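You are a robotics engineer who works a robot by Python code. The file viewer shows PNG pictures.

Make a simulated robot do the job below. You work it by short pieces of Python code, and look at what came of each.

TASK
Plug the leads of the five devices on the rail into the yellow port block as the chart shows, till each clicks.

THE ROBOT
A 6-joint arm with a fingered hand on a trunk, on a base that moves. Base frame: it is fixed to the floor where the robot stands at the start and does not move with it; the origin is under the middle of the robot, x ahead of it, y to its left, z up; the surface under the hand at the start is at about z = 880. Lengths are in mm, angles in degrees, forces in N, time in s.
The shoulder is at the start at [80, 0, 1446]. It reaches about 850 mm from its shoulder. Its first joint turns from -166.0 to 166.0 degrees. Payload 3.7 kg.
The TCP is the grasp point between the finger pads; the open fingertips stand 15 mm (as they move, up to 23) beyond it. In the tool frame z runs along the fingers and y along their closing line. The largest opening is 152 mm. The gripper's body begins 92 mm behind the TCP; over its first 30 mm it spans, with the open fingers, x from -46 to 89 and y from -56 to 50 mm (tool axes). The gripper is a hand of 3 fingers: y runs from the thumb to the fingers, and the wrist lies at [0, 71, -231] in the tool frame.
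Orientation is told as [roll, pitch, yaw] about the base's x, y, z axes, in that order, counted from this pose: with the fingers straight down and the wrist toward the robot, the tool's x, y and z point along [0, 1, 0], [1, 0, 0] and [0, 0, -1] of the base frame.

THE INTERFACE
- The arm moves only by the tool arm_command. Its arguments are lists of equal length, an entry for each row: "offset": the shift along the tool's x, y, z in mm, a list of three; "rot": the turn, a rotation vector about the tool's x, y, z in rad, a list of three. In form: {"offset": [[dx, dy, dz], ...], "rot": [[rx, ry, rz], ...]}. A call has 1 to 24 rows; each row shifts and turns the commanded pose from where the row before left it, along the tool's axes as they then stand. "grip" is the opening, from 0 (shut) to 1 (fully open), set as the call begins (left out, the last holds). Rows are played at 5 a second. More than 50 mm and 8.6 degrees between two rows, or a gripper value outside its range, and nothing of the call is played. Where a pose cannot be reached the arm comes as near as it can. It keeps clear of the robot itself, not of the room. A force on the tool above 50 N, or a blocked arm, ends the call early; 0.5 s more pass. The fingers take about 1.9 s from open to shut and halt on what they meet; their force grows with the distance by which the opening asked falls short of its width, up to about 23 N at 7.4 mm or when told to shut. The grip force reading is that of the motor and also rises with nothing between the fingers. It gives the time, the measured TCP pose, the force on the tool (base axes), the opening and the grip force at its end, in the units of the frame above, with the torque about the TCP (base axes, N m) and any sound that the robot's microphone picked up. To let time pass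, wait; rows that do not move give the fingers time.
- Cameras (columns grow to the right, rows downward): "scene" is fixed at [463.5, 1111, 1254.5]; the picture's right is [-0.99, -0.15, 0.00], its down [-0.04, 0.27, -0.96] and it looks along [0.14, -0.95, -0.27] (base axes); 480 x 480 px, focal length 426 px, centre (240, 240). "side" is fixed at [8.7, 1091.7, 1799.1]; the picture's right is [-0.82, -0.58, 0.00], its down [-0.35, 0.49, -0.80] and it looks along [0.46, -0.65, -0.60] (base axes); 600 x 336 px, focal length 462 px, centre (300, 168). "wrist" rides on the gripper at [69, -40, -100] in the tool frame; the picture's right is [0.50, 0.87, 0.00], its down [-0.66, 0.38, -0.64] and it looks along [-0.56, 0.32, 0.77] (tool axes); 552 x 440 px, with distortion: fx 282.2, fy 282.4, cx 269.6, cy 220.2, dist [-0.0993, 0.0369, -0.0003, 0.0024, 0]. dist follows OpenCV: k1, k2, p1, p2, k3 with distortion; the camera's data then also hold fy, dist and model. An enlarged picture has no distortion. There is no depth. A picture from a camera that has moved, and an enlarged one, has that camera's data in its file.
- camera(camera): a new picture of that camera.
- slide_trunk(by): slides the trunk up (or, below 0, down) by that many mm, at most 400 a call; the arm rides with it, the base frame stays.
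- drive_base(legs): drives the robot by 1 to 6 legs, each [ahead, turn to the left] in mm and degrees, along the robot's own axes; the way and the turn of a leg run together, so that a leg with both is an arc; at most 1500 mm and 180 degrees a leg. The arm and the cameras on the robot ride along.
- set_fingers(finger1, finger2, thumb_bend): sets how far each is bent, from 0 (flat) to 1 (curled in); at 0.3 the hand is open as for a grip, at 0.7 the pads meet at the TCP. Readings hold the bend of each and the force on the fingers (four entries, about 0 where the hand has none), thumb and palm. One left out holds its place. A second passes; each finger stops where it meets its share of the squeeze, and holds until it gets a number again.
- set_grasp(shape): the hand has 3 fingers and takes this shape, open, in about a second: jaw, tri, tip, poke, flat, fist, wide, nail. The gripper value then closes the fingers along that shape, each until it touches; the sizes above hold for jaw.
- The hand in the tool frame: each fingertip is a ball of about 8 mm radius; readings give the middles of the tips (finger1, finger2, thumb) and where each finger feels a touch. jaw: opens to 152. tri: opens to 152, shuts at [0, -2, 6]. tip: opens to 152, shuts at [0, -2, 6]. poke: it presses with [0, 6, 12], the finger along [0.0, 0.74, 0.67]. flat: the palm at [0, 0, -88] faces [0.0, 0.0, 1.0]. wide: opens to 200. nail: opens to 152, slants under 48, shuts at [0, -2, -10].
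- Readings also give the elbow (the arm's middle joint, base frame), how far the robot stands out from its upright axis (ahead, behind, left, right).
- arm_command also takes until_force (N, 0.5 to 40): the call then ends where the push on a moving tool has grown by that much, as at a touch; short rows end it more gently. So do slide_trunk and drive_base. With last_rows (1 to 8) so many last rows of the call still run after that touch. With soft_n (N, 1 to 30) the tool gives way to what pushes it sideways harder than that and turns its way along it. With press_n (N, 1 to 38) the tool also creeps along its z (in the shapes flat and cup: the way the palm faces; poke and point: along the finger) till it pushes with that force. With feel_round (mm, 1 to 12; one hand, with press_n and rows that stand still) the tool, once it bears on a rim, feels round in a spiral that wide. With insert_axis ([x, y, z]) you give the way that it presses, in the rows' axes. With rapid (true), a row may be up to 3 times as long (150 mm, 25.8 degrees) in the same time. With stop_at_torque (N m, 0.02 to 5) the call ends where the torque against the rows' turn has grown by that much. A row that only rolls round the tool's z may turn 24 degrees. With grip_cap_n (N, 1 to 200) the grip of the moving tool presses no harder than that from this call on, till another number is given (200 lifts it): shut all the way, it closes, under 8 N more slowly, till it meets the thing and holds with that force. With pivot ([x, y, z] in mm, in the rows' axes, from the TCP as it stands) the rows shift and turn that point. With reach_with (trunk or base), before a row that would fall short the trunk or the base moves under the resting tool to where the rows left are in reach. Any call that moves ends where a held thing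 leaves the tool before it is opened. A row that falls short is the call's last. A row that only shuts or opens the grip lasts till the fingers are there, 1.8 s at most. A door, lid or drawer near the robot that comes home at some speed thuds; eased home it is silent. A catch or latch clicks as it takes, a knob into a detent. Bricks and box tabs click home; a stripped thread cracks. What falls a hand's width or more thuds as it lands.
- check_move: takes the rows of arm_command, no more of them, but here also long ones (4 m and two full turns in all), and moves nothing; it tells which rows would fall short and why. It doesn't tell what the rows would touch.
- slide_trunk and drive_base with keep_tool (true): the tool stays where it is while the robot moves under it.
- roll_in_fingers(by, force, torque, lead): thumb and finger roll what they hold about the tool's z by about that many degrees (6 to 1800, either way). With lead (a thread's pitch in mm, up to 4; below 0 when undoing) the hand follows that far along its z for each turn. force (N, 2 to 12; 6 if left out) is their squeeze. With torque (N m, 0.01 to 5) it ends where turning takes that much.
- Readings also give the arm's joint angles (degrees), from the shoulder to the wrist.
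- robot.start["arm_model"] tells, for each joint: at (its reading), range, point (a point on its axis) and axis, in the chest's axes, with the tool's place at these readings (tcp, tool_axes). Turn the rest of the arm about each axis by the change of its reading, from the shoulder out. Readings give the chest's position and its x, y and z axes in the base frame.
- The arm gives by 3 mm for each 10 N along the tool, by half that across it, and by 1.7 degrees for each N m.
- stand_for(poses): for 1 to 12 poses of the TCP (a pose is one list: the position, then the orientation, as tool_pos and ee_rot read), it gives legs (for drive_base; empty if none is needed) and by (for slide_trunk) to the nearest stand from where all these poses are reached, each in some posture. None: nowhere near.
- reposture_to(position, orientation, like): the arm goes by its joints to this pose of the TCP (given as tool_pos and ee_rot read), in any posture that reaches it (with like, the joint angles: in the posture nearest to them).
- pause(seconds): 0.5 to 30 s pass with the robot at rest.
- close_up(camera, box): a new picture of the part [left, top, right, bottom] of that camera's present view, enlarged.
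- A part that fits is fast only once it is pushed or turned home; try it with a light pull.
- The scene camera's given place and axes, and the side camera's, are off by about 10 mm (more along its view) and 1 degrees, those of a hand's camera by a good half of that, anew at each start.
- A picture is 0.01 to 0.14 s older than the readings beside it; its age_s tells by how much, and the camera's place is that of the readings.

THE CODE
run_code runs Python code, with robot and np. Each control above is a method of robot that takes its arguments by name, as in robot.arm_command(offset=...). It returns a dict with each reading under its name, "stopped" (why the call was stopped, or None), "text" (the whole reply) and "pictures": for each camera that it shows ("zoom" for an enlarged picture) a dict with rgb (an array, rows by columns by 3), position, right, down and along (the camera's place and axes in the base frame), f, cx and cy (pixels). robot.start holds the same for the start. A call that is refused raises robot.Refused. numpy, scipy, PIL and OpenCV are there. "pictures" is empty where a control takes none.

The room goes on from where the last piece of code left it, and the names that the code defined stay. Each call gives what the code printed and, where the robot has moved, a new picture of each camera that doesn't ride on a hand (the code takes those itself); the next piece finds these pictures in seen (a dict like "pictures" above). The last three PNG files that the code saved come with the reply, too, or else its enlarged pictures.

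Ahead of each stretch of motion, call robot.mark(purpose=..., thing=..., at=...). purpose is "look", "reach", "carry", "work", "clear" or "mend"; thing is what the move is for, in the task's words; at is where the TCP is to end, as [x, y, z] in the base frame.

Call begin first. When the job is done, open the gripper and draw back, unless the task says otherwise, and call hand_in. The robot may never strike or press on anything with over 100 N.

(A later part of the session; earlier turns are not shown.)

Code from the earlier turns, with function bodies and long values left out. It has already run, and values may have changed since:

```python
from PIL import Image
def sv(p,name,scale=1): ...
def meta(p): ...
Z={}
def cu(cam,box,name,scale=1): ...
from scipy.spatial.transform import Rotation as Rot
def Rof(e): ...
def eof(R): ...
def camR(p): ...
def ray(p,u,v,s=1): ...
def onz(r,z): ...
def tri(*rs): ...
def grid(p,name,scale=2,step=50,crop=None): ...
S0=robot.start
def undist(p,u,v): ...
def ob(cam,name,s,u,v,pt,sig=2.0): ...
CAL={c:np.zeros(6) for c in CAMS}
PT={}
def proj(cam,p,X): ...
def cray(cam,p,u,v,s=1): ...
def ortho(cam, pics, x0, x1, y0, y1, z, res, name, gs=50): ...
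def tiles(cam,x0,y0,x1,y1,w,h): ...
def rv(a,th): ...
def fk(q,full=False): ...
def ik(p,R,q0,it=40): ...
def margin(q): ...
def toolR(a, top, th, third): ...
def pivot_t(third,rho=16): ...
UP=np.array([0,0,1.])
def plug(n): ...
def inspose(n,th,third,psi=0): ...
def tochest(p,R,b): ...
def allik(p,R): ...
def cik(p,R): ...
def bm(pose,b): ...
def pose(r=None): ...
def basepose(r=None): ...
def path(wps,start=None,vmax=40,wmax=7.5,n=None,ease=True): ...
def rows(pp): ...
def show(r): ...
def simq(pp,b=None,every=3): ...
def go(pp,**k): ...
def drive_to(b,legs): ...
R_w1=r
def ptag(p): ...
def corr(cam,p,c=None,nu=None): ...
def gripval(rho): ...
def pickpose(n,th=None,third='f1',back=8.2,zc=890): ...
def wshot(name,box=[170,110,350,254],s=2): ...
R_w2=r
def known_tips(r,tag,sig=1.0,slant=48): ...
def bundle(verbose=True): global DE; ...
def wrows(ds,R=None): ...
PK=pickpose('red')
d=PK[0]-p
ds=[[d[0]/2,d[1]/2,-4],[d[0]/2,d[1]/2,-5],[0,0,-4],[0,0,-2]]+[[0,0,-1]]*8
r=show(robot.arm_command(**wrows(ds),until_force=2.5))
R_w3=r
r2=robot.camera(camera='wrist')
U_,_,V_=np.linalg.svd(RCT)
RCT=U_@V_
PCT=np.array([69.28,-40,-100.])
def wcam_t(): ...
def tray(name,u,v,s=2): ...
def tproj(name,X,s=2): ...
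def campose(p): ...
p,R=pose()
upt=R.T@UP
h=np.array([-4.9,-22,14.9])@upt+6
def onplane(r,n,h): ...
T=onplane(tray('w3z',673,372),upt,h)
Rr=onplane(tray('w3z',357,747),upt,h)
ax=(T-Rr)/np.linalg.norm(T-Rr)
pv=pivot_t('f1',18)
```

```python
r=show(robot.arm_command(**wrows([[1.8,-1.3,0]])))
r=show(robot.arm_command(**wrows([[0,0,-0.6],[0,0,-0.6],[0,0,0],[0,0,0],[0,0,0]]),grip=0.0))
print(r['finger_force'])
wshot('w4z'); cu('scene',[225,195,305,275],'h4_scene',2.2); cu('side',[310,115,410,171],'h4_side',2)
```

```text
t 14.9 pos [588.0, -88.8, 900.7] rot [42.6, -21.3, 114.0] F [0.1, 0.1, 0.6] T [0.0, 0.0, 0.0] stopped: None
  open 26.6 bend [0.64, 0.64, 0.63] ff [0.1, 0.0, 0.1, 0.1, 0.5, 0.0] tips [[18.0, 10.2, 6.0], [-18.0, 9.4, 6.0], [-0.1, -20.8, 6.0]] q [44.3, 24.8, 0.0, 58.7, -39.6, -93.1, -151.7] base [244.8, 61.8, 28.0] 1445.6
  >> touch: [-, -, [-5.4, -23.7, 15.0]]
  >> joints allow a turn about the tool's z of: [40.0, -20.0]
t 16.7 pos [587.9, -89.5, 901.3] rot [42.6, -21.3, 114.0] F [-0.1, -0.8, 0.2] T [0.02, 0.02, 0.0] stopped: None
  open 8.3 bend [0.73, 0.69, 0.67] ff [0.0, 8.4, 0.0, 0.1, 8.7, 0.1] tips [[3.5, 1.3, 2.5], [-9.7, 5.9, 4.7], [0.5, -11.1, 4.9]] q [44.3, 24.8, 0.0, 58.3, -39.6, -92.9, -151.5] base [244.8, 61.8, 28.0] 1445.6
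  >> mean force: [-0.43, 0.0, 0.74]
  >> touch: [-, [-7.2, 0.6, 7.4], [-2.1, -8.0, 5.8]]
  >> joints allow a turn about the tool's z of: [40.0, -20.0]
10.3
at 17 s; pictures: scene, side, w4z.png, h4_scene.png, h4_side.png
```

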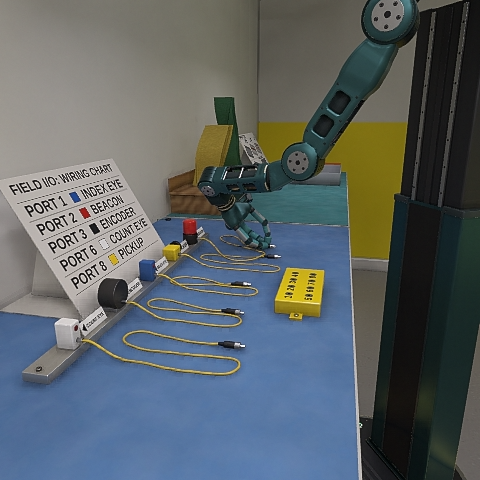

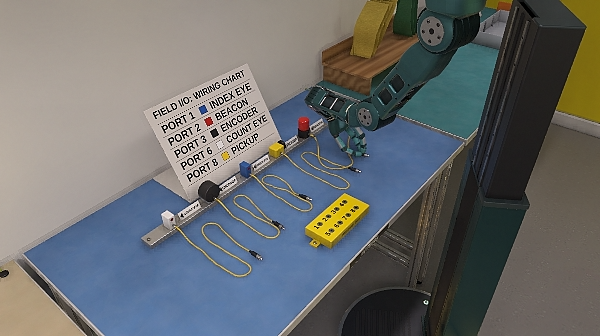

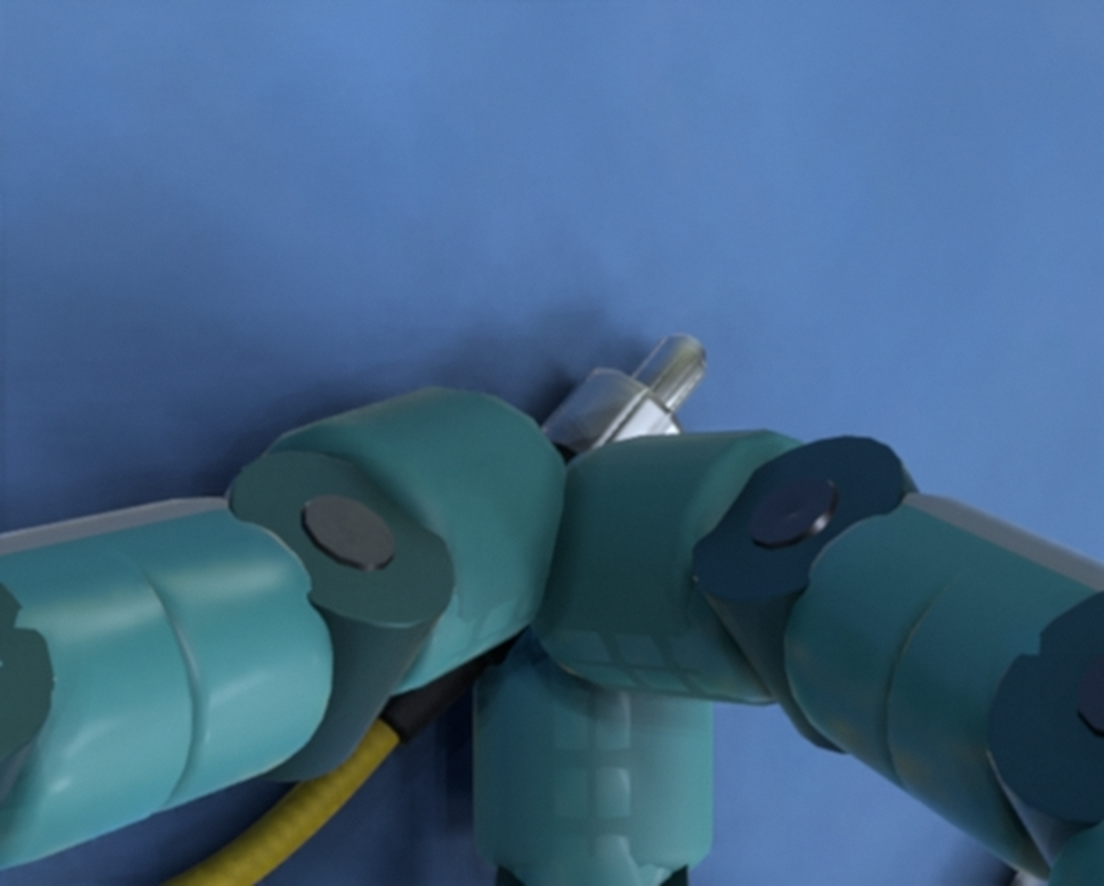

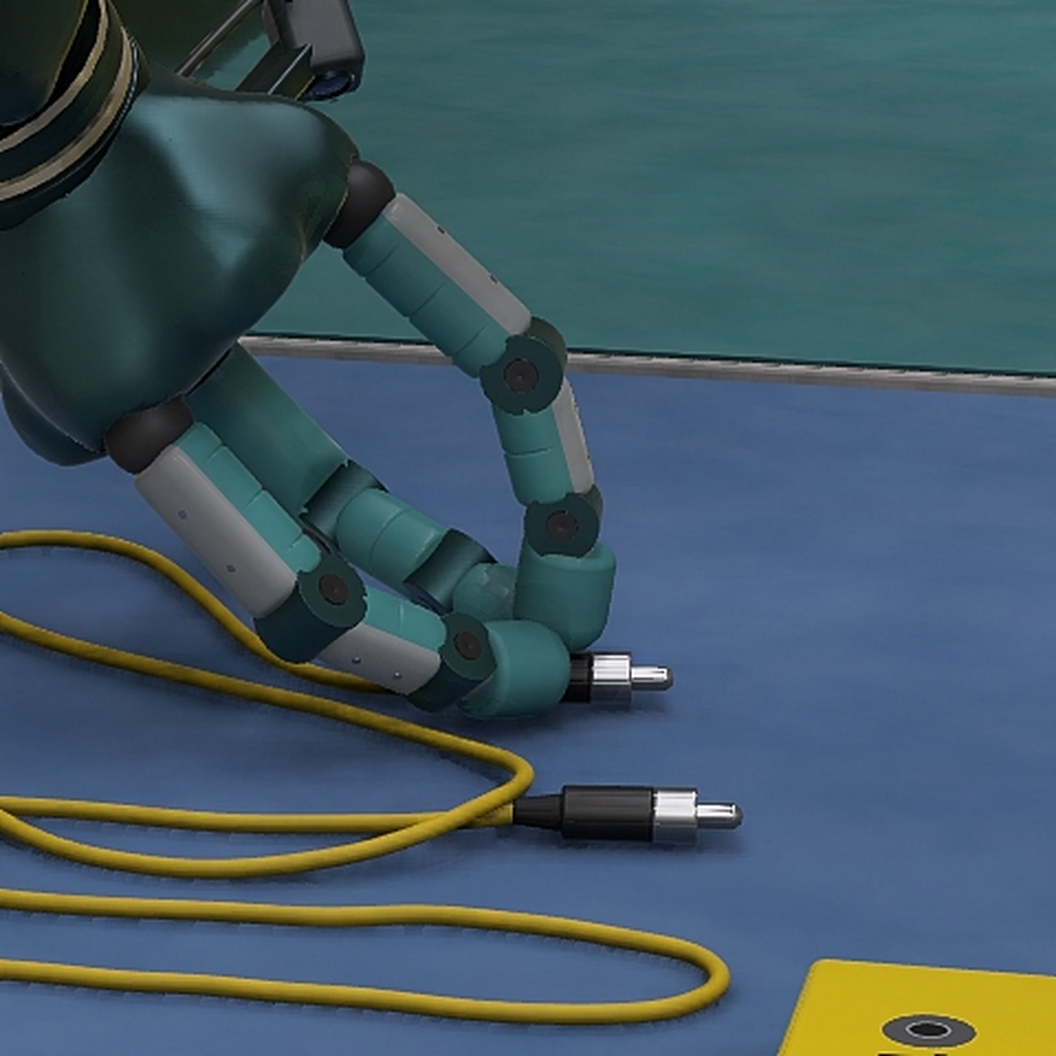

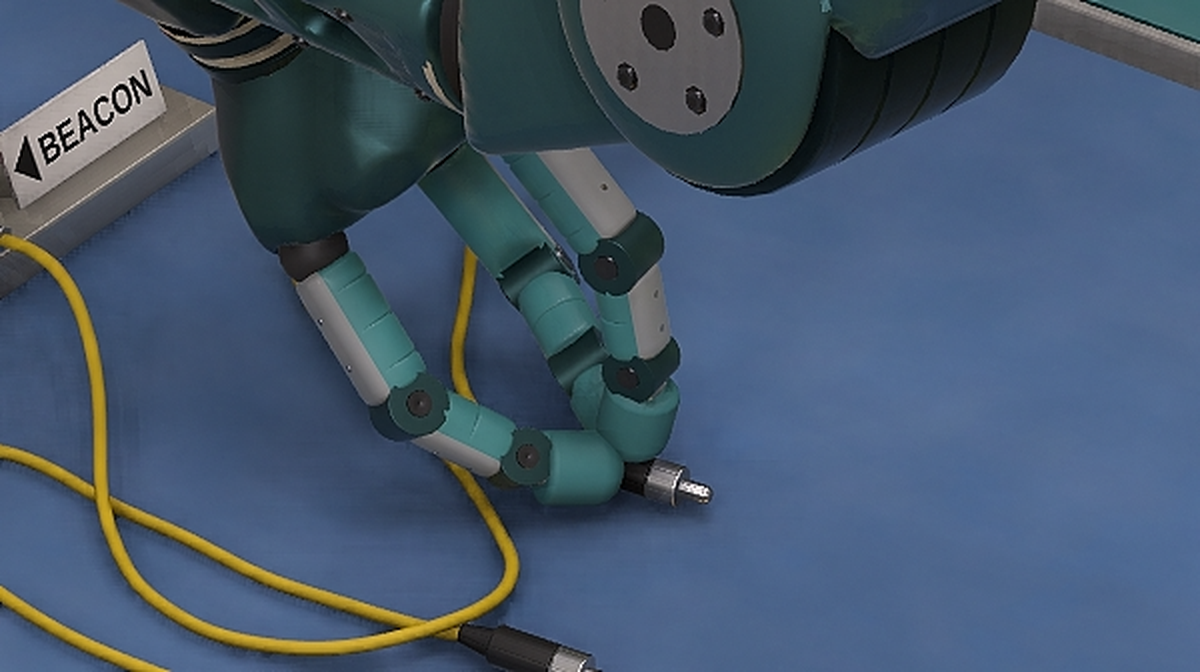

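```python
R_w4=r
p,R=pose(); upt=R.T@UP; h4=h+1.2
T=onplane(tray('w4z',690,343),upt,h4); Rr=onplane(tray('w4z',385,727),upt,h4)
ax=(T-Rr)/np.linalg.norm(T-Rr); print(T,Rr,np.linalg.norm(T-Rr),ax)
pv=(np.array(r['fingertips'][1])+r['fingertips'][2])/2; print('pivot from tip',(T-pv)@ax,'offset world',R@((pv-T)-((pv-T)@ax)*ax))
r=show(robot.arm_command(**wrows([[0.5,0,-0.8],[0.3,0,-0.9],[0,0,-0.8],[0,0,0]]),grip=gripval(15.5)))
r=show(robot.arm_command(**wrows([[0,0,-0.4],[0,0,0],[0,0,0],[0,0,0],[0,0,0]]),grip=0.0)); print(r['finger_force'])
wshot('w5z'); cu('scene',[225,195,305,275],'h5_scene',2.2)
```

```text
[11.03  2.44 31.98] [-17.39 -11.53  -1.55] 46.1206210420084 [0.62 0.3  0.73]
pivot from tip 30.91381831724889 offset world [-0.18  2.03  6.95]
t 18.3 pos [588.5, -88.8, 898.7] rot [42.7, -21.4, 114.0] F [-1.3, -1.0, 2.3] T [-0.04, 0.05, -0.02] stopped: None
  open 14.5 bend [0.66, 0.66, 0.66] ff [0.1, 0.0, 0.0, 0.0, 3.1, 0.0] tips [[12.8, 8.3, 5.7], [-14.2, 7.7, 5.6], [0.3, -15.4, 6.0]] q [44.4, 25.2, 0.0, 57.3, -39.5, -92.5, -151.3] base [244.8, 61.8, 28.0] 1446.1
  >> touch: [-, -, [-5.5, -15.1, 14.8]]
  >> joints allow a turn about the tool's z of: [30.0, -20.0]
t 19.8 pos [588.8, -88.6, 899.2] rot [42.6, -21.8, 113.8] F [-0.8, 1.1, 7.8] T [0.01, 0.04, -0.06] stopped: None
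  open 6.3 bend [0.73, 0.69, 0.68] ff [0.0, 20.4, 0.0, 0.0, 28.4, 0.0] tips [[0.5, 0.8, 1.5], [-10.4, 5.7, 4.8], [-0.4, -10.0, 5.2]] q [44.5, 25.5, 0.0, 57.0, -39.3, -92.5, -151.4] base [244.8, 61.8, 28.0] 1446.1
  >> mean force: [-0.05, -0.52, 4.61]
  >> touch: [-, [-9.0, 0.6, 10.0], [-2.0, -5.6, 5.9]]
  >> joints allow a turn about the tool's z of: [30.0, -20.0]
22.4
at 20 s; pictures: scene, side, w5z.png, h5_scene.png
```

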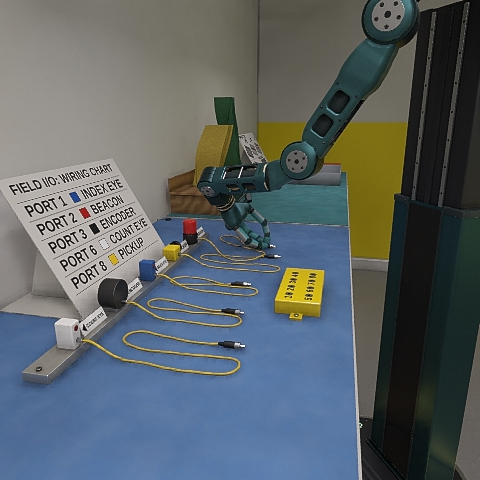

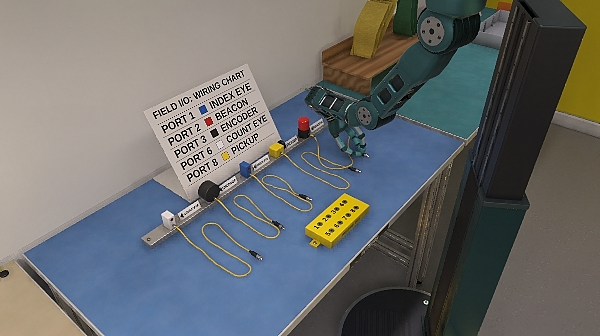

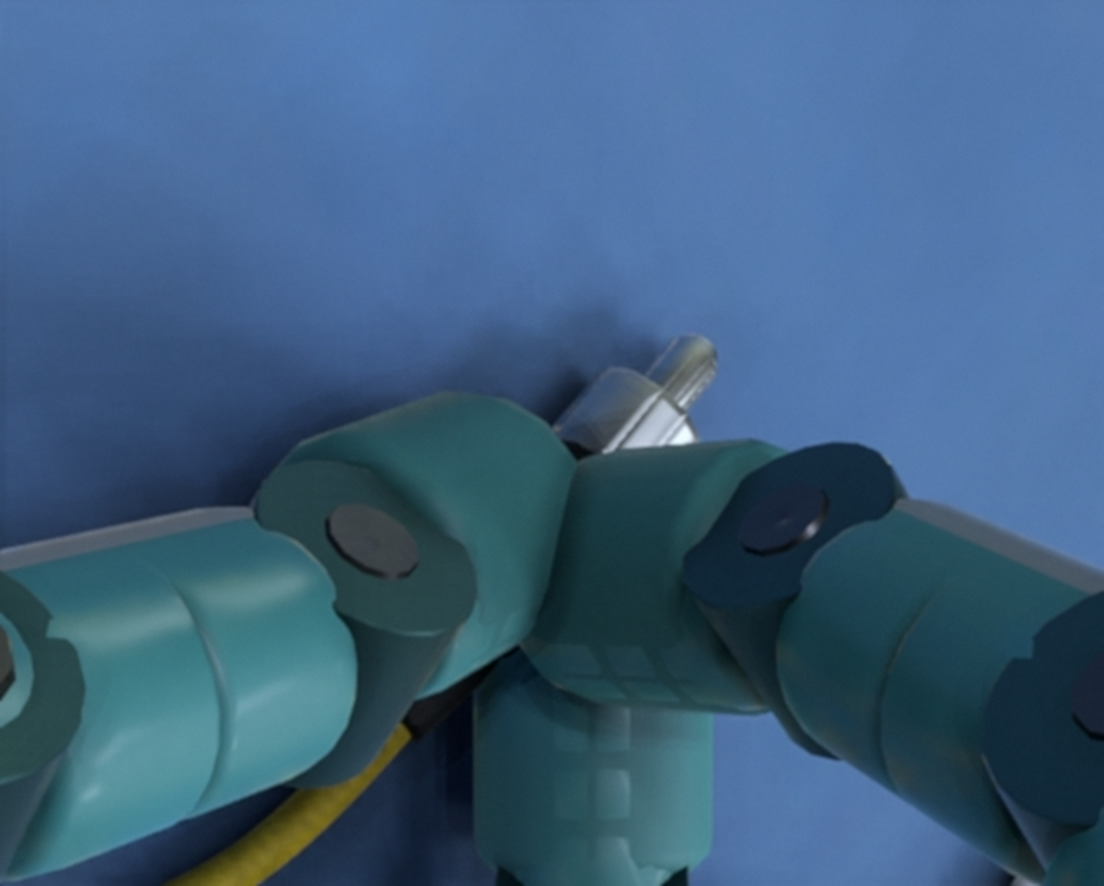

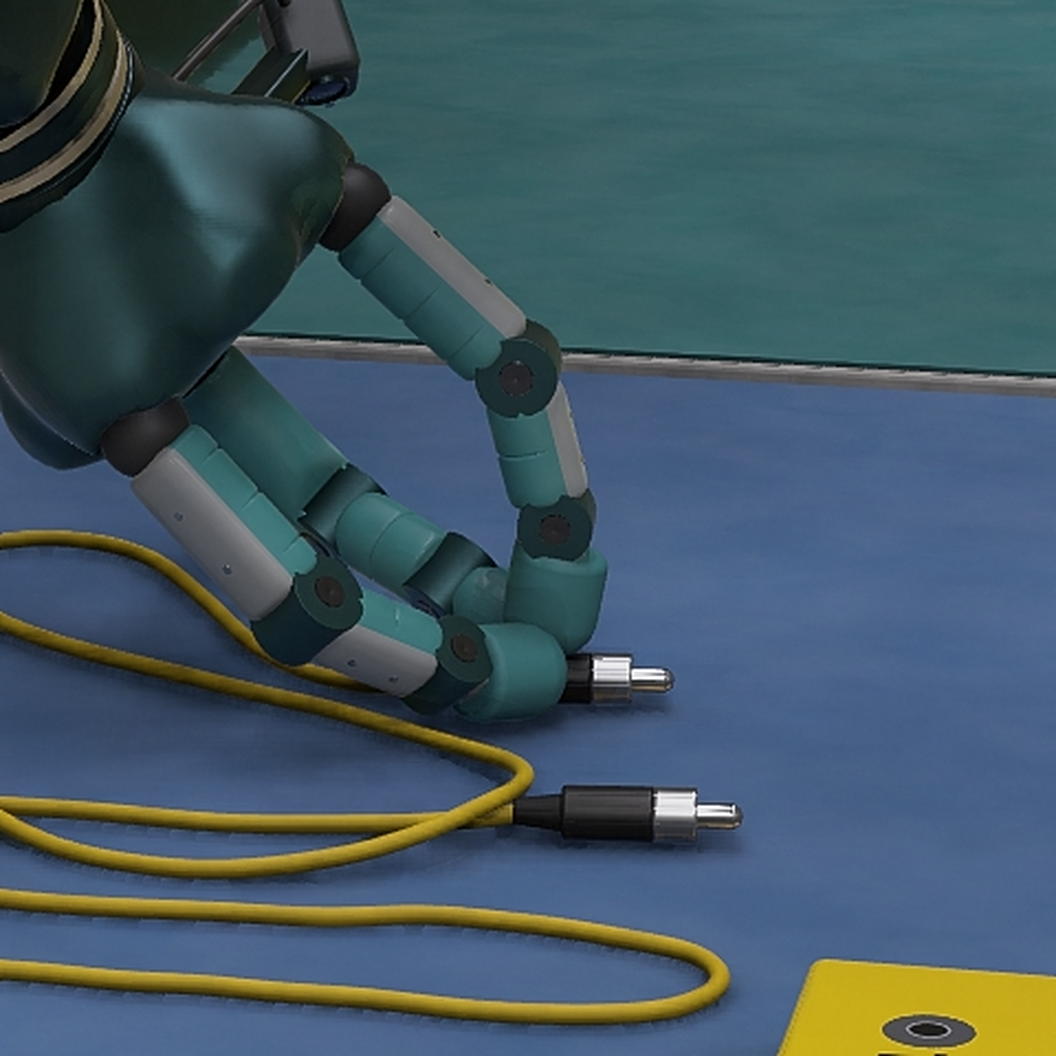

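```python
robot.mark(purpose='carry',thing="beacon's plug",at=[float(v) for v in PT['P2']+np.array([-5,0,25])])
r=show(robot.arm_command(**wrows([[0,0,3],[0,0,6],[0,0,9],[0,0,9],[0,0,5]]))); print(r['finger_force'])
wshot('w6z'); cu('scene',[225,195,305,275],'h6_scene',2.2); cu('side',[310,115,410,171],'h6_side',2)
```

```text
t 21.4 pos [588.4, -89.3, 927.8] rot [42.6, -21.7, 113.9] F [-0.4, 0.7, 0.3] T [-0.01, -0.02, 0.01] stopped: stopped in row 5: the held thing left the tool; the commanded pose is now the measured one
  open 0.0 bend [0.71, 0.68, 0.7] ff [0.0, 0.0, 0.0, 0.0, 0.0, 0.0] tips [[3.7, 2.9, 6.6], [-8.9, 4.9, 6.1], [0.6, -10.2, 8.0]] q [44.4, 24.0, 0.0, 65.7, -39.7, -98.1, -156.0] base [244.8, 61.8, 28.0] 1446.1
  >> joints allow a turn about the tool's z of: [50.0, -10.0]
  >> stopped in row 5: the held thing left the tool; the commanded pose is now the measured one
6.2
at 21 s; pictures: scene, side, w6z.png, h6_scene.png, h6_side.png
```

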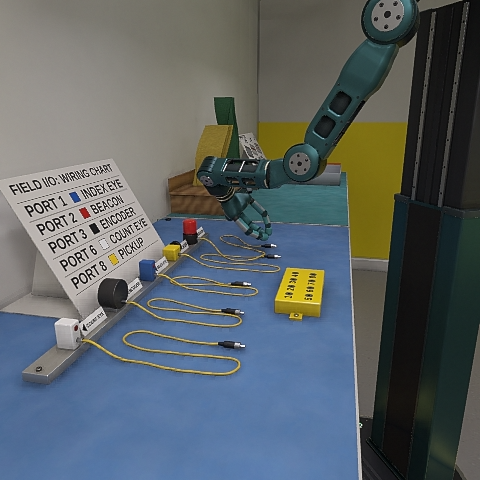

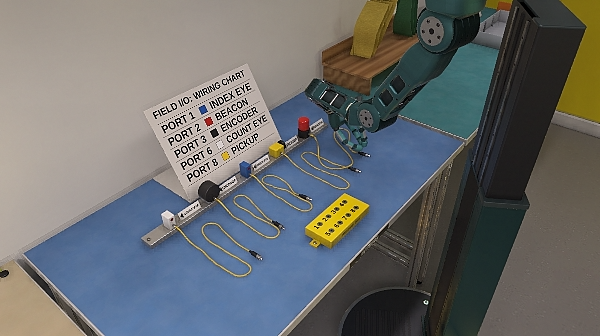

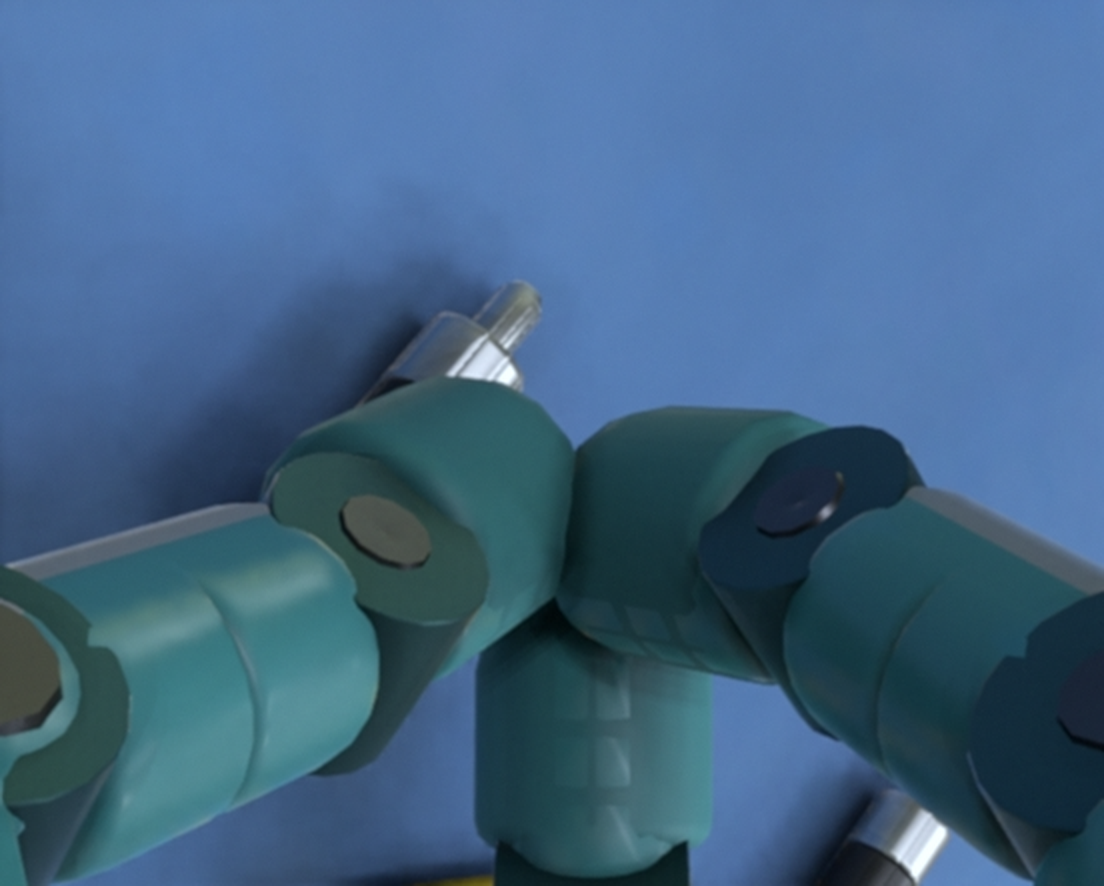

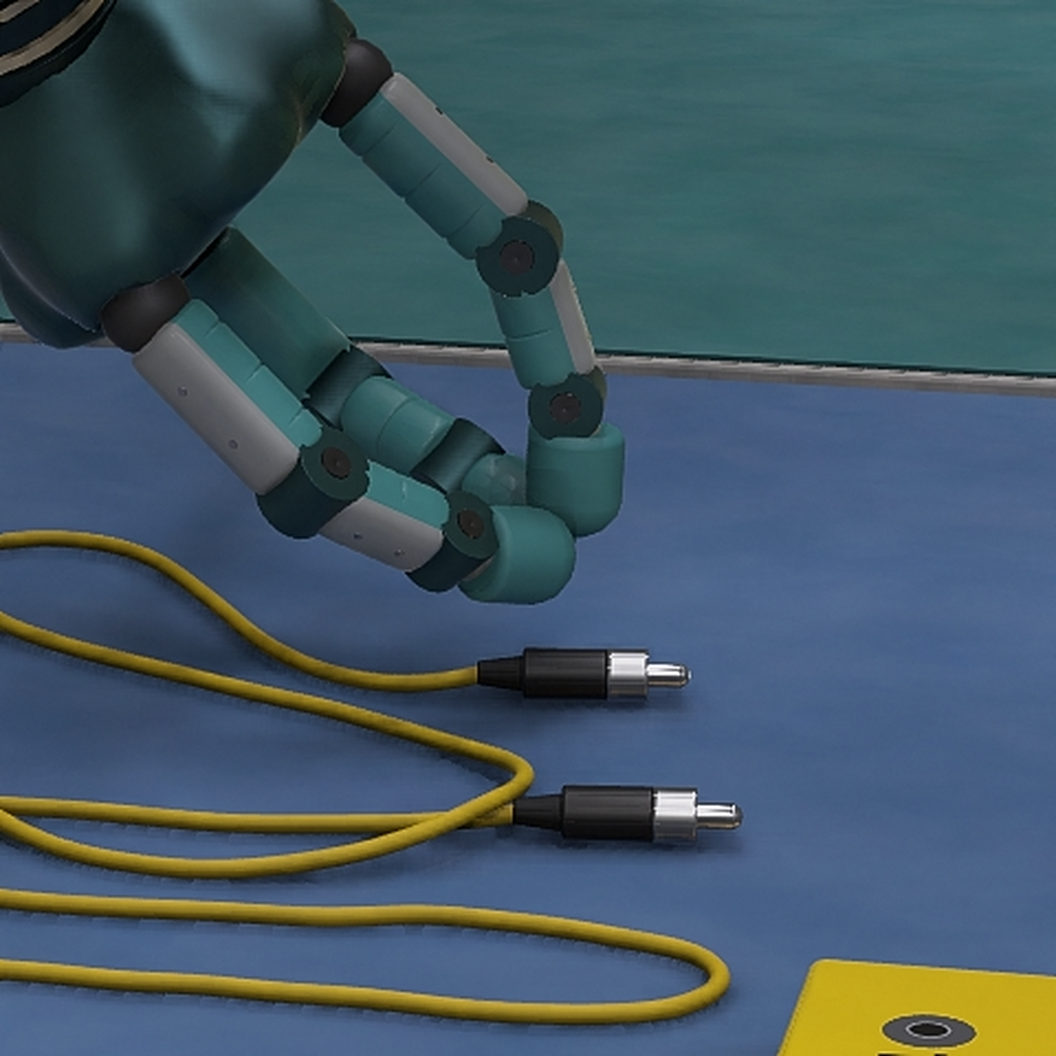

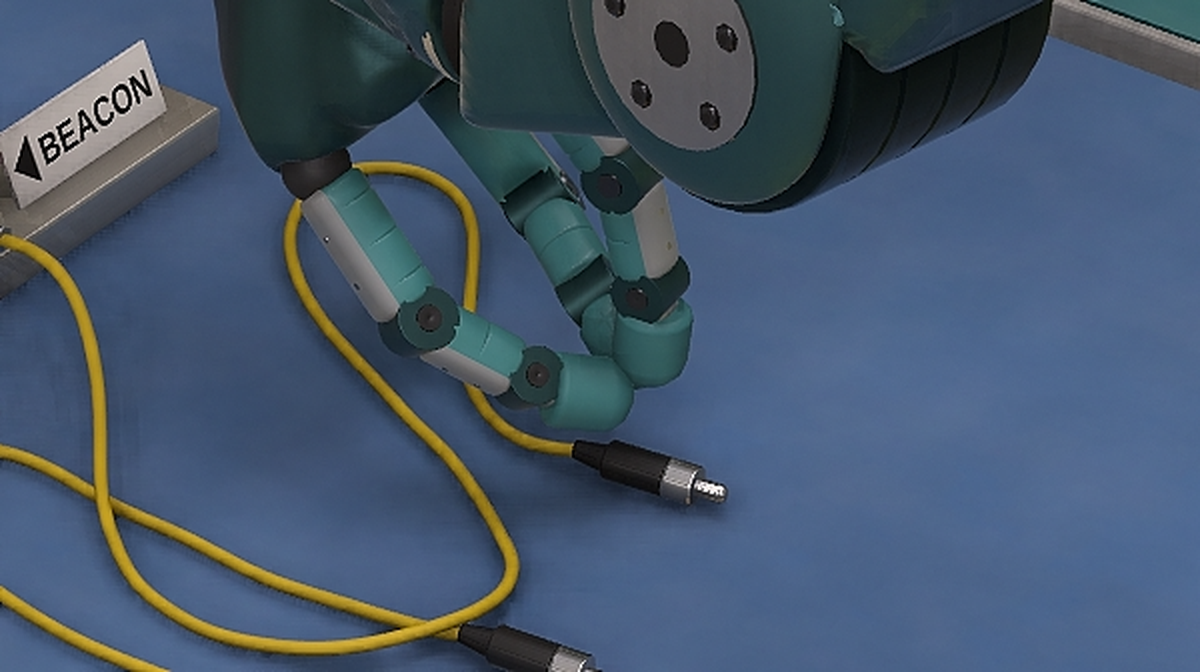

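```python
R_w6=r
def tri2(*L): return tri(*[cray(c,Z[n],u,v,s) for c,n,u,v,s in L])
print('s3',tri2(('scene','h3_scene',671,682,2.2),('side','h3_side',707,497,2)),tri2(('scene','h3_scene',671,682,2.2),('wrist','w3z',673,372,2)))
print('s4',tri2(('scene','h4_scene',675,678,2.2),('side','h4_side',712,494,2)),tri2(('scene','h4_scene',675,678,2.2),('wrist','w4z',690,343,2)))
print('s5',tri2(('scene','h5_scene',676,681,2.2),('wrist','w5z',701,345,2)))
print('s6',tri2(('scene','h6_scene',691,676,2.2),('side','h6_side',726,493,2)),tri2(('scene','h6_scene',691,676,2.2),('wrist','w6z',526,288,2)))
print('s6R',tri2(('scene','h6_scene',478,674,2.2),('side','h6_side',574,449,2)))
# crops side by side
def crop(n,box,k):
    im=Image.fromarray(np.asarray(Z[n]['rgb']).astype(np.uint8)).crop(box); return im.resize((im.width*k,im.height*k),Image.LANCZOS)
ims=[crop(n,(170,240,330,345),4) for n in ['h3_scene','h4_scene','h5_scene','h6_scene']]
o=Image.new('RGB',(1280,840))
for i,im in enumerate(ims): o.paste(im,((i%2)*640,(i//2)*420))
o.save('cmp.png')
```

```text
s3 (array([556.3 , -91.  , 886.54]), [np.float64(0.19588818945125852), np.float64(0.1958881894512733)]) (array([555.63, -89.97, 887.  ]), [np.float64(0.5131152200425318), np.float64(0.5131152200425626)])
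s4 (array([555.54, -92.45, 887.06]), [np.float64(0.19582227342738828), np.float64(0.19582227342735334)]) (array([555.81, -92.28, 886.71]), [np.float64(0.49889646795287734), np.float64(0.49889646795285825)])
s5 (array([555.67, -91.58, 886.15]), [np.float64(0.6604300455099837), np.float64(0.6604300455100519)])
s6 (array([552.33, -95.06, 887.01]), [np.float64(0.39642702178595646), np.float64(0.39642702178591105)]) (array([552.13, -95.46, 886.58]), [np.float64(0.0745447882602007), np.float64(0.07454478826016667)])
s6R (array([599.05, -89.98, 886.67]), [np.float64(0.05066305974681032), np.float64(0.05066305974666615)])
at 21 s; pictures: cmp.png
```

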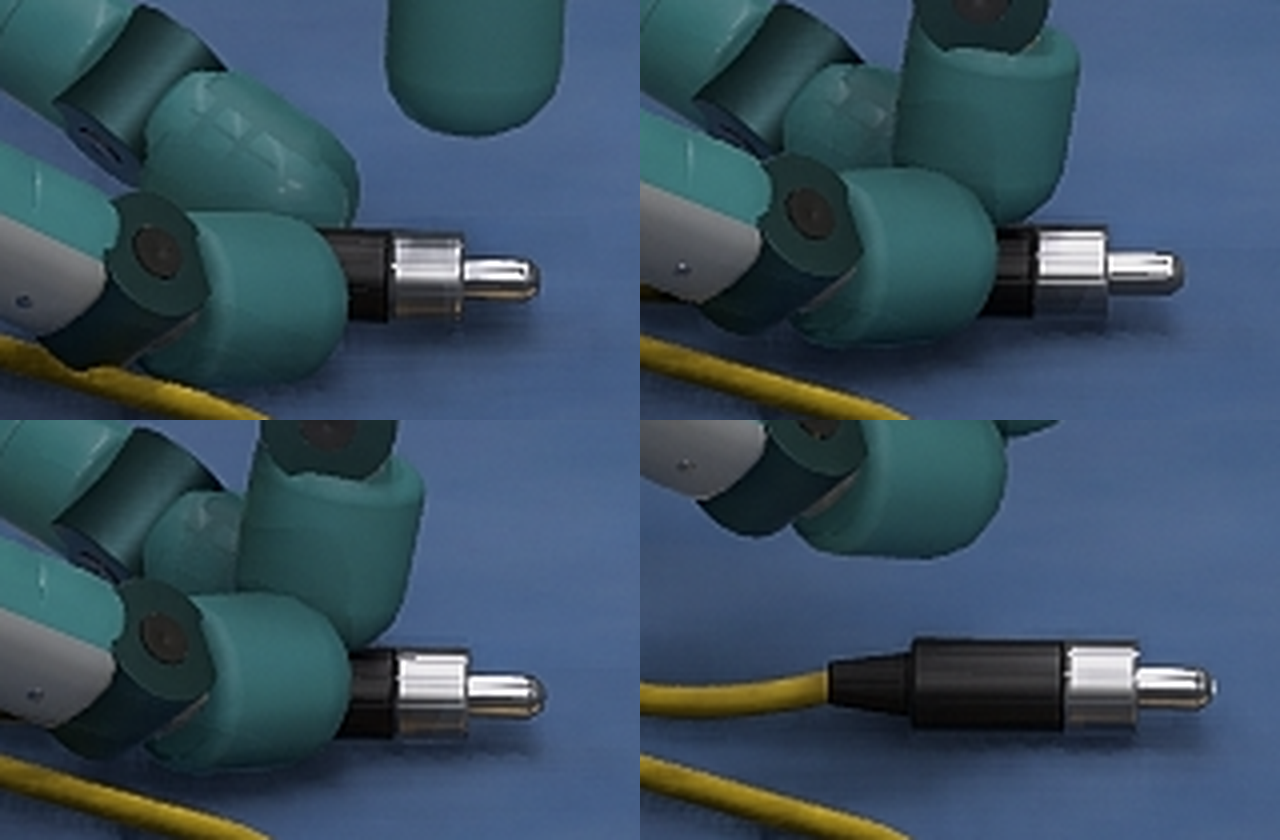

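```python
def epose():
    # mean of the two pose estimates (reading and wrist camera data)
    p,R=pose(); w=robot.camera(camera='wrist')['pictures']['wrist']; p2,R2=campose(w)
    return (p+p2)/2, Rot.from_matrix([R,R2]).mean().as_matrix()
def pickpose2(T,Rr,th,back=31.5,zc=890.5,rho=13.8):
    a=T-Rr;a[2]=0;a/=np.linalg.norm(a); R=toolR(a,UP,th,'f1'); g=T-a*back; g[2]=zc
    return g-R@pivot_t('f1',rho),R
PK=pickpose2(np.array([552.3,-93.6,886.6]),np.array([599.05,-88.5,886.6]),47); print(PK[0],epose()[0])
robot.mark(purpose='mend',thing="beacon's plug",at=[float(v) for v in PK[0]])
pp=path([(PK[0]+7*UP,PK[1])],start=epose(),n=5); simq(pp,every=9)
r=go(pp,grip=gripval(17.5))
wshot('w7z'); cu('scene',[225,195,305,275],'h7_scene',2.2)
def plug_in_tool(name,Tpx,Rpx,L=46.3):
    # plug lying level: intersect both rays with a level plane so that the length is L
    p,R=epose(); upt=R.T@UP; h=886.6-p[2]
    T=onplane(tray(name,*Tpx),upt,h); Rr=onplane(tray(name,*Rpx),upt,h)
    return T,Rr
print(epose()[0])
```

```text
[583.3  -90.22 899.64] [588.16 -88.89 928.59]
    0 [588.16 -88.89 928.59] 16 [  44   24   66  -40  -98 -156]
    5 [583.3  -90.22 906.64] 16 [  43   22   64  -40  -93 -156]
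t 22.8 pos [584.0, -90.9, 904.9] rot [43.0, -21.3, 117.8] F [-0.1, -0.3, 0.1] T [-0.01, 0.01, -0.01] stopped: None
  open 18.6 bend [0.65, 0.65, 0.65] ff [0.0, 0.0, 0.0, 0.0, 0.0, 0.0] tips [[15.0, 8.8, 6.0], [-14.9, 9.2, 6.1], [0.1, -16.9, 5.7]] q [43.6, 22.3, 0.0, 63.3, -40.2, -93.0, -155.7] base [244.8, 61.8, 28.0] 1446.1
  >> joints allow a turn about the tool's z of: [50.0, -10.0]
[583.16 -90.09 905.74]
at 23 s; pictures: scene, side, w7z.png, h7_scene.png
```

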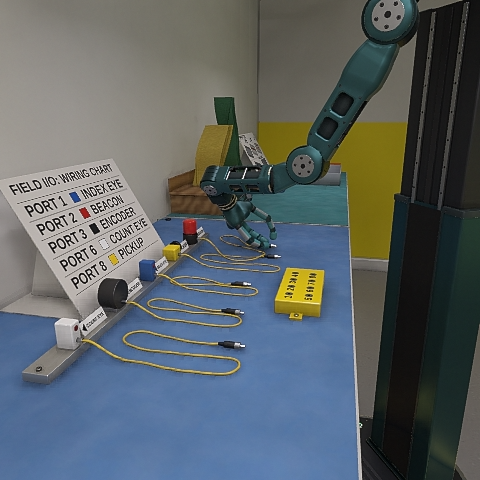

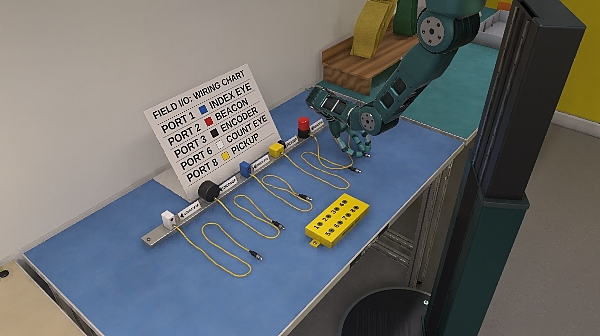

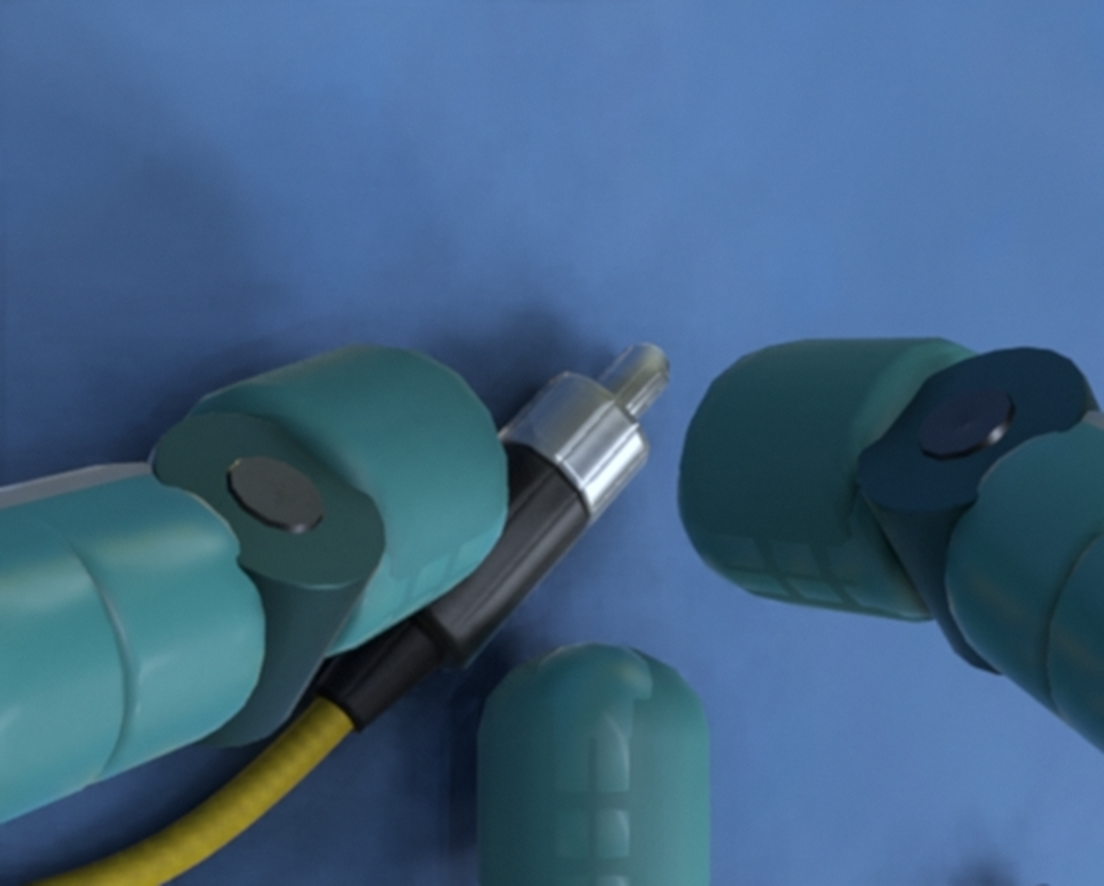

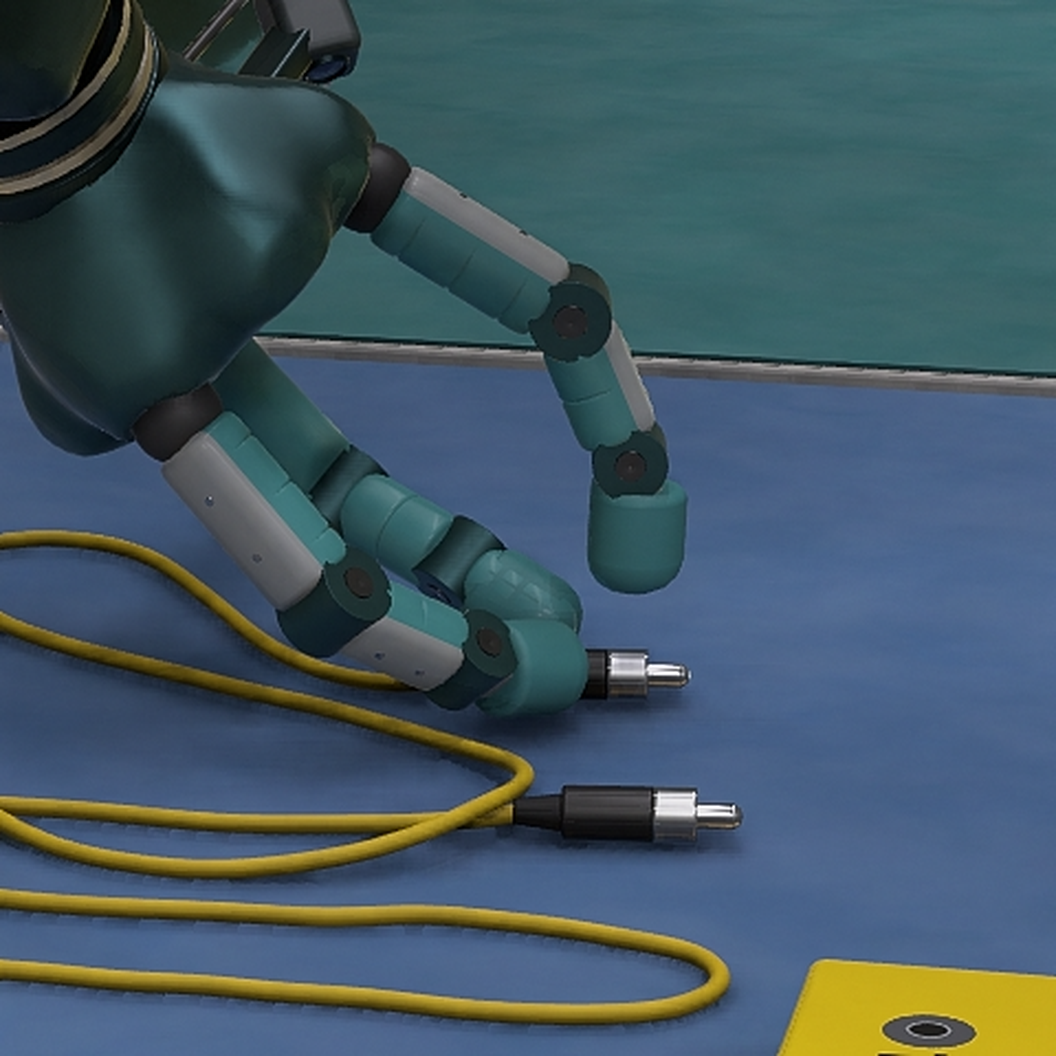

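```python
T,Rr=plug_in_tool('w7z',(655,352),(337,712)); ax=(T-Rr)/np.linalg.norm(T-Rr); p,R=epose()
pv=pivot_t('f1',13.8); al=(T-pv)@ax; off=R@((pv-T)-((pv-T)@ax)*ax); print(np.linalg.norm(T-Rr),al,off,R@ax)
dy=float(np.clip(-(off[1]-1.7),-1.5,1.5)); dx=float(np.clip(31.5-al,-2,2)); print(dx,dy)
r=show(robot.arm_command(**wrows([[dx,dy,-1.5],[0,0,-1.5]]+[[0,0,-0.7]]*9),until_force=5))
r=show(robot.arm_command(**wrows([[0,0,-0.4],[0,0,-0.4],[0,0,0],[0,0,0],[0,0,0]]),grip=0.05,grip_cap_n=7)); print(r['finger_force'])
wshot('w8z'); cu('scene',[225,195,305,275],'h8_scene',2.2)
```

```text
46.54902494099063 30.642042969384633 [-0.29  2.75 10.  ] [-0.99 -0.1  -0.  ]
0.857957030615367 -1.0521513809952443
t 25.2 pos [584.2, -92.0, 900.6] rot [43.0, -21.2, 117.7] F [-1.0, 0.5, 1.3] T [0.0, 0.04, -0.01] stopped: stopped in row 9: the force on the tool changed by as much as was asked; the commanded pose now lies on the row's line, as far along as the tool got
  open 19.4 bend [0.65, 0.65, 0.65] ff [0.0, 0.1, 0.0, 0.0, 2.1, 0.1] tips [[15.0, 8.8, 6.0], [-14.9, 9.2, 6.1], [0.1, -16.9, 5.7]] q [43.8, 22.9, 0.0, 61.1, -40.2, -91.7, -154.7] base [244.8, 61.8, 28.0] 1446.1
  >> touch: [-, -, [-4.7, -17.8, 14.7]]
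  >> joints allow a turn about the tool's z of: [40.0, -10.0]
  >> stopped in row 9: the force on the tool changed by as much as was asked; the commanded pose now lies on the row's line, as far along as the tool got
t 26.8 pos [585.3, -91.8, 899.9] rot [43.0, -21.2, 117.7] F [0.4, -0.7, 0.6] T [-0.01, 0.01, 0.02] stopped: None
  open 13.0 bend [0.7, 0.68, 0.66] ff [0.1, 2.6, 0.1, 0.0, 2.5, 0.1] tips [[7.5, 5.0, 3.9], [-12.2, 7.1, 5.6], [-0.1, -14.3, 6.0]] q [43.7, 22.8, 0.0, 61.1, -40.1, -91.6, -154.6] base [244.8, 61.8, 28.0] 1446.1
  >> mean force: [0.13, 0.08, 0.64]
  >> touch: [-, [-10.4, 0.9, 6.8], [-5.2, -8.9, 6.8]]
  >> joints allow a turn about the tool's z of: [40.0, -10.0]
3.0
at 27 s; pictures: scene, side, w8z.png, h8_scene.png
```

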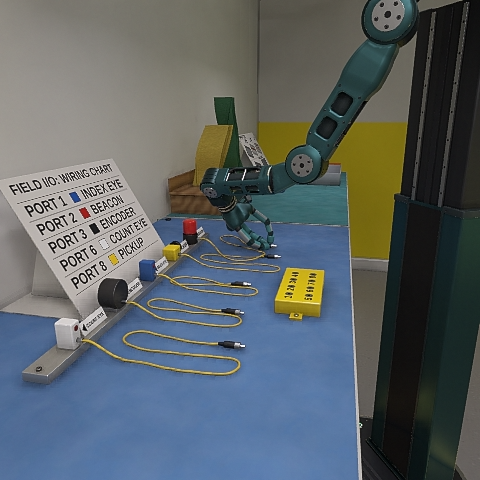

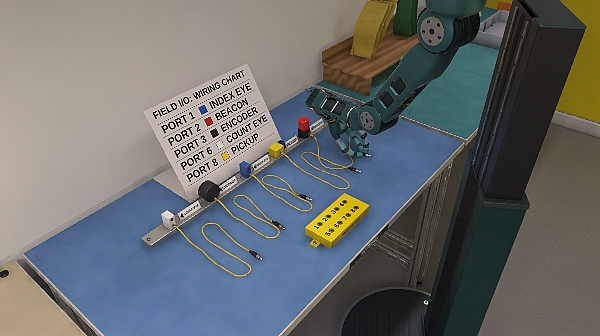

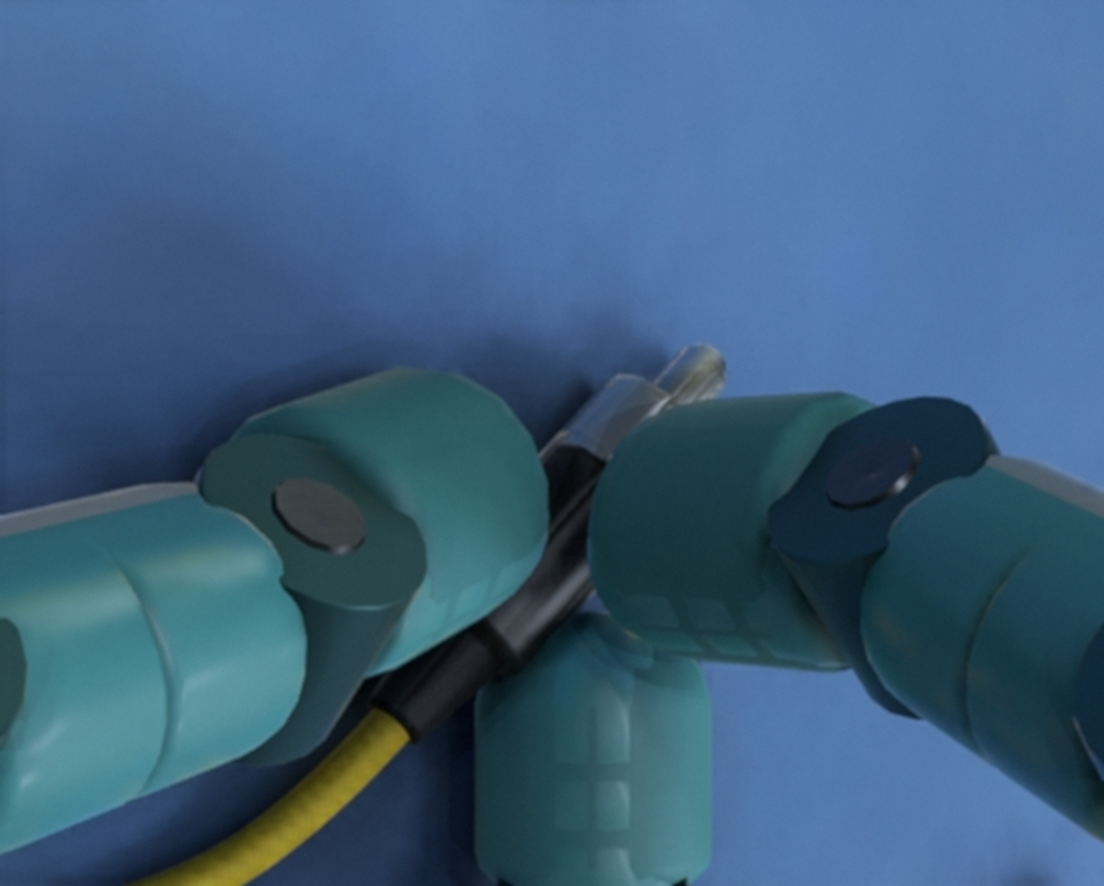

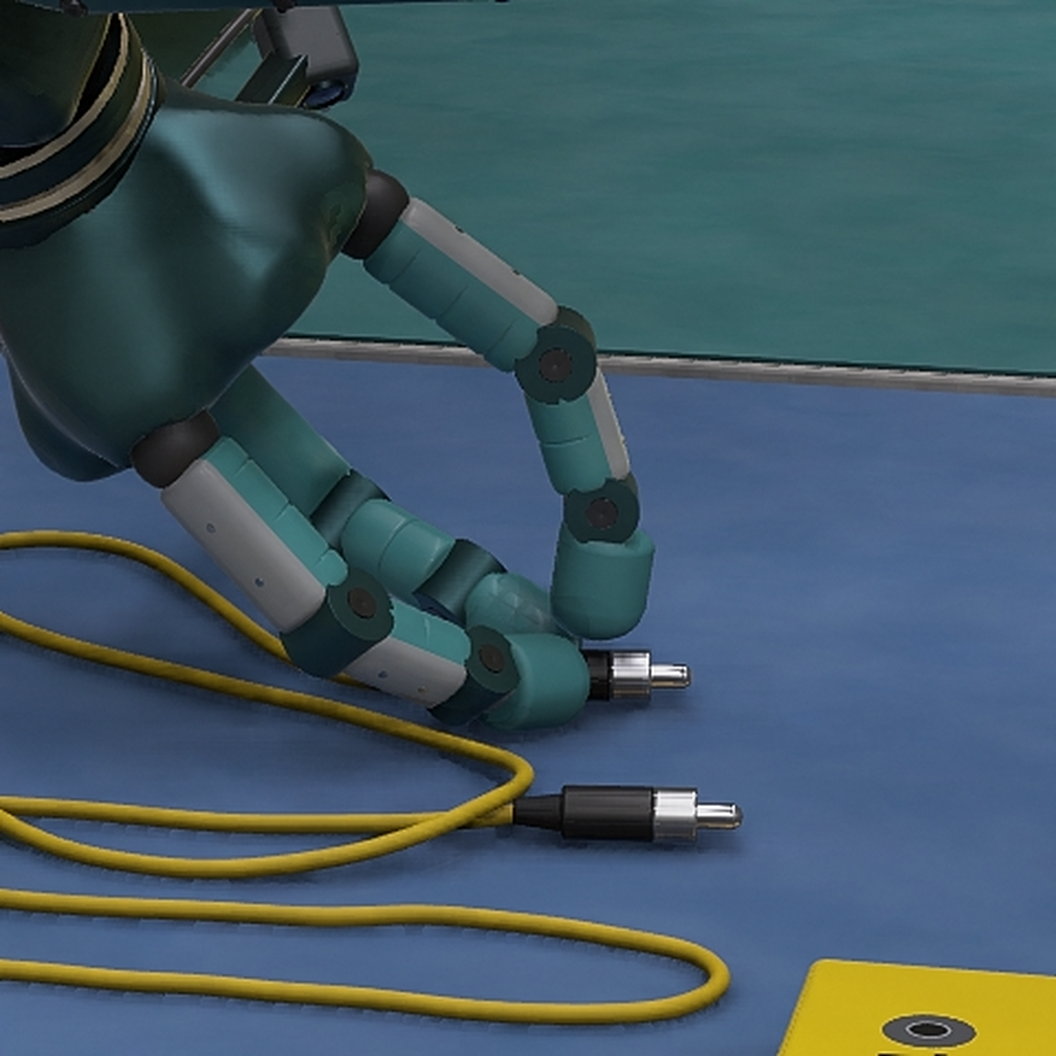

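```python
robot.mark(purpose='carry',thing="beacon's plug",at=[float(v) for v in PT['P2']+np.array([-5,0,25])])
r=show(robot.arm_command(**wrows([[0,0,1],[0,0,2],[0,0,3],[0,0,4],[0,0,4],[0,0,3],[0,0,1]]))); print(r['finger_force'])
wshot('w9z'); cu('scene',[225,195,305,275],'h9_scene',2.2)
```

```text
t 28.6 pos [584.8, -90.9, 916.7] rot [43.0, -21.2, 117.7] F [-1.2, -0.3, -0.1] T [-0.02, -0.02, 0.02] stopped: None
  open 13.0 bend [0.7, 0.68, 0.66] ff [0.0, 2.3, 0.0, 0.1, 2.1, 0.1] tips [[7.5, 5.0, 3.9], [-12.2, 7.1, 5.6], [-0.1, -14.3, 6.0]] q [43.7, 22.2, 0.0, 66.1, -40.3, -94.9, -157.4] base [244.8, 61.8, 28.0] 1446.1
  >> touch: [-, [-9.9, 0.0, 7.0], [-5.0, -9.3, 6.8]]
  >> joints allow a turn about the tool's z of: [50.0, -10.0]
3.0
at 29 s; pictures: scene, side, w9z.png, h9_scene.png
```

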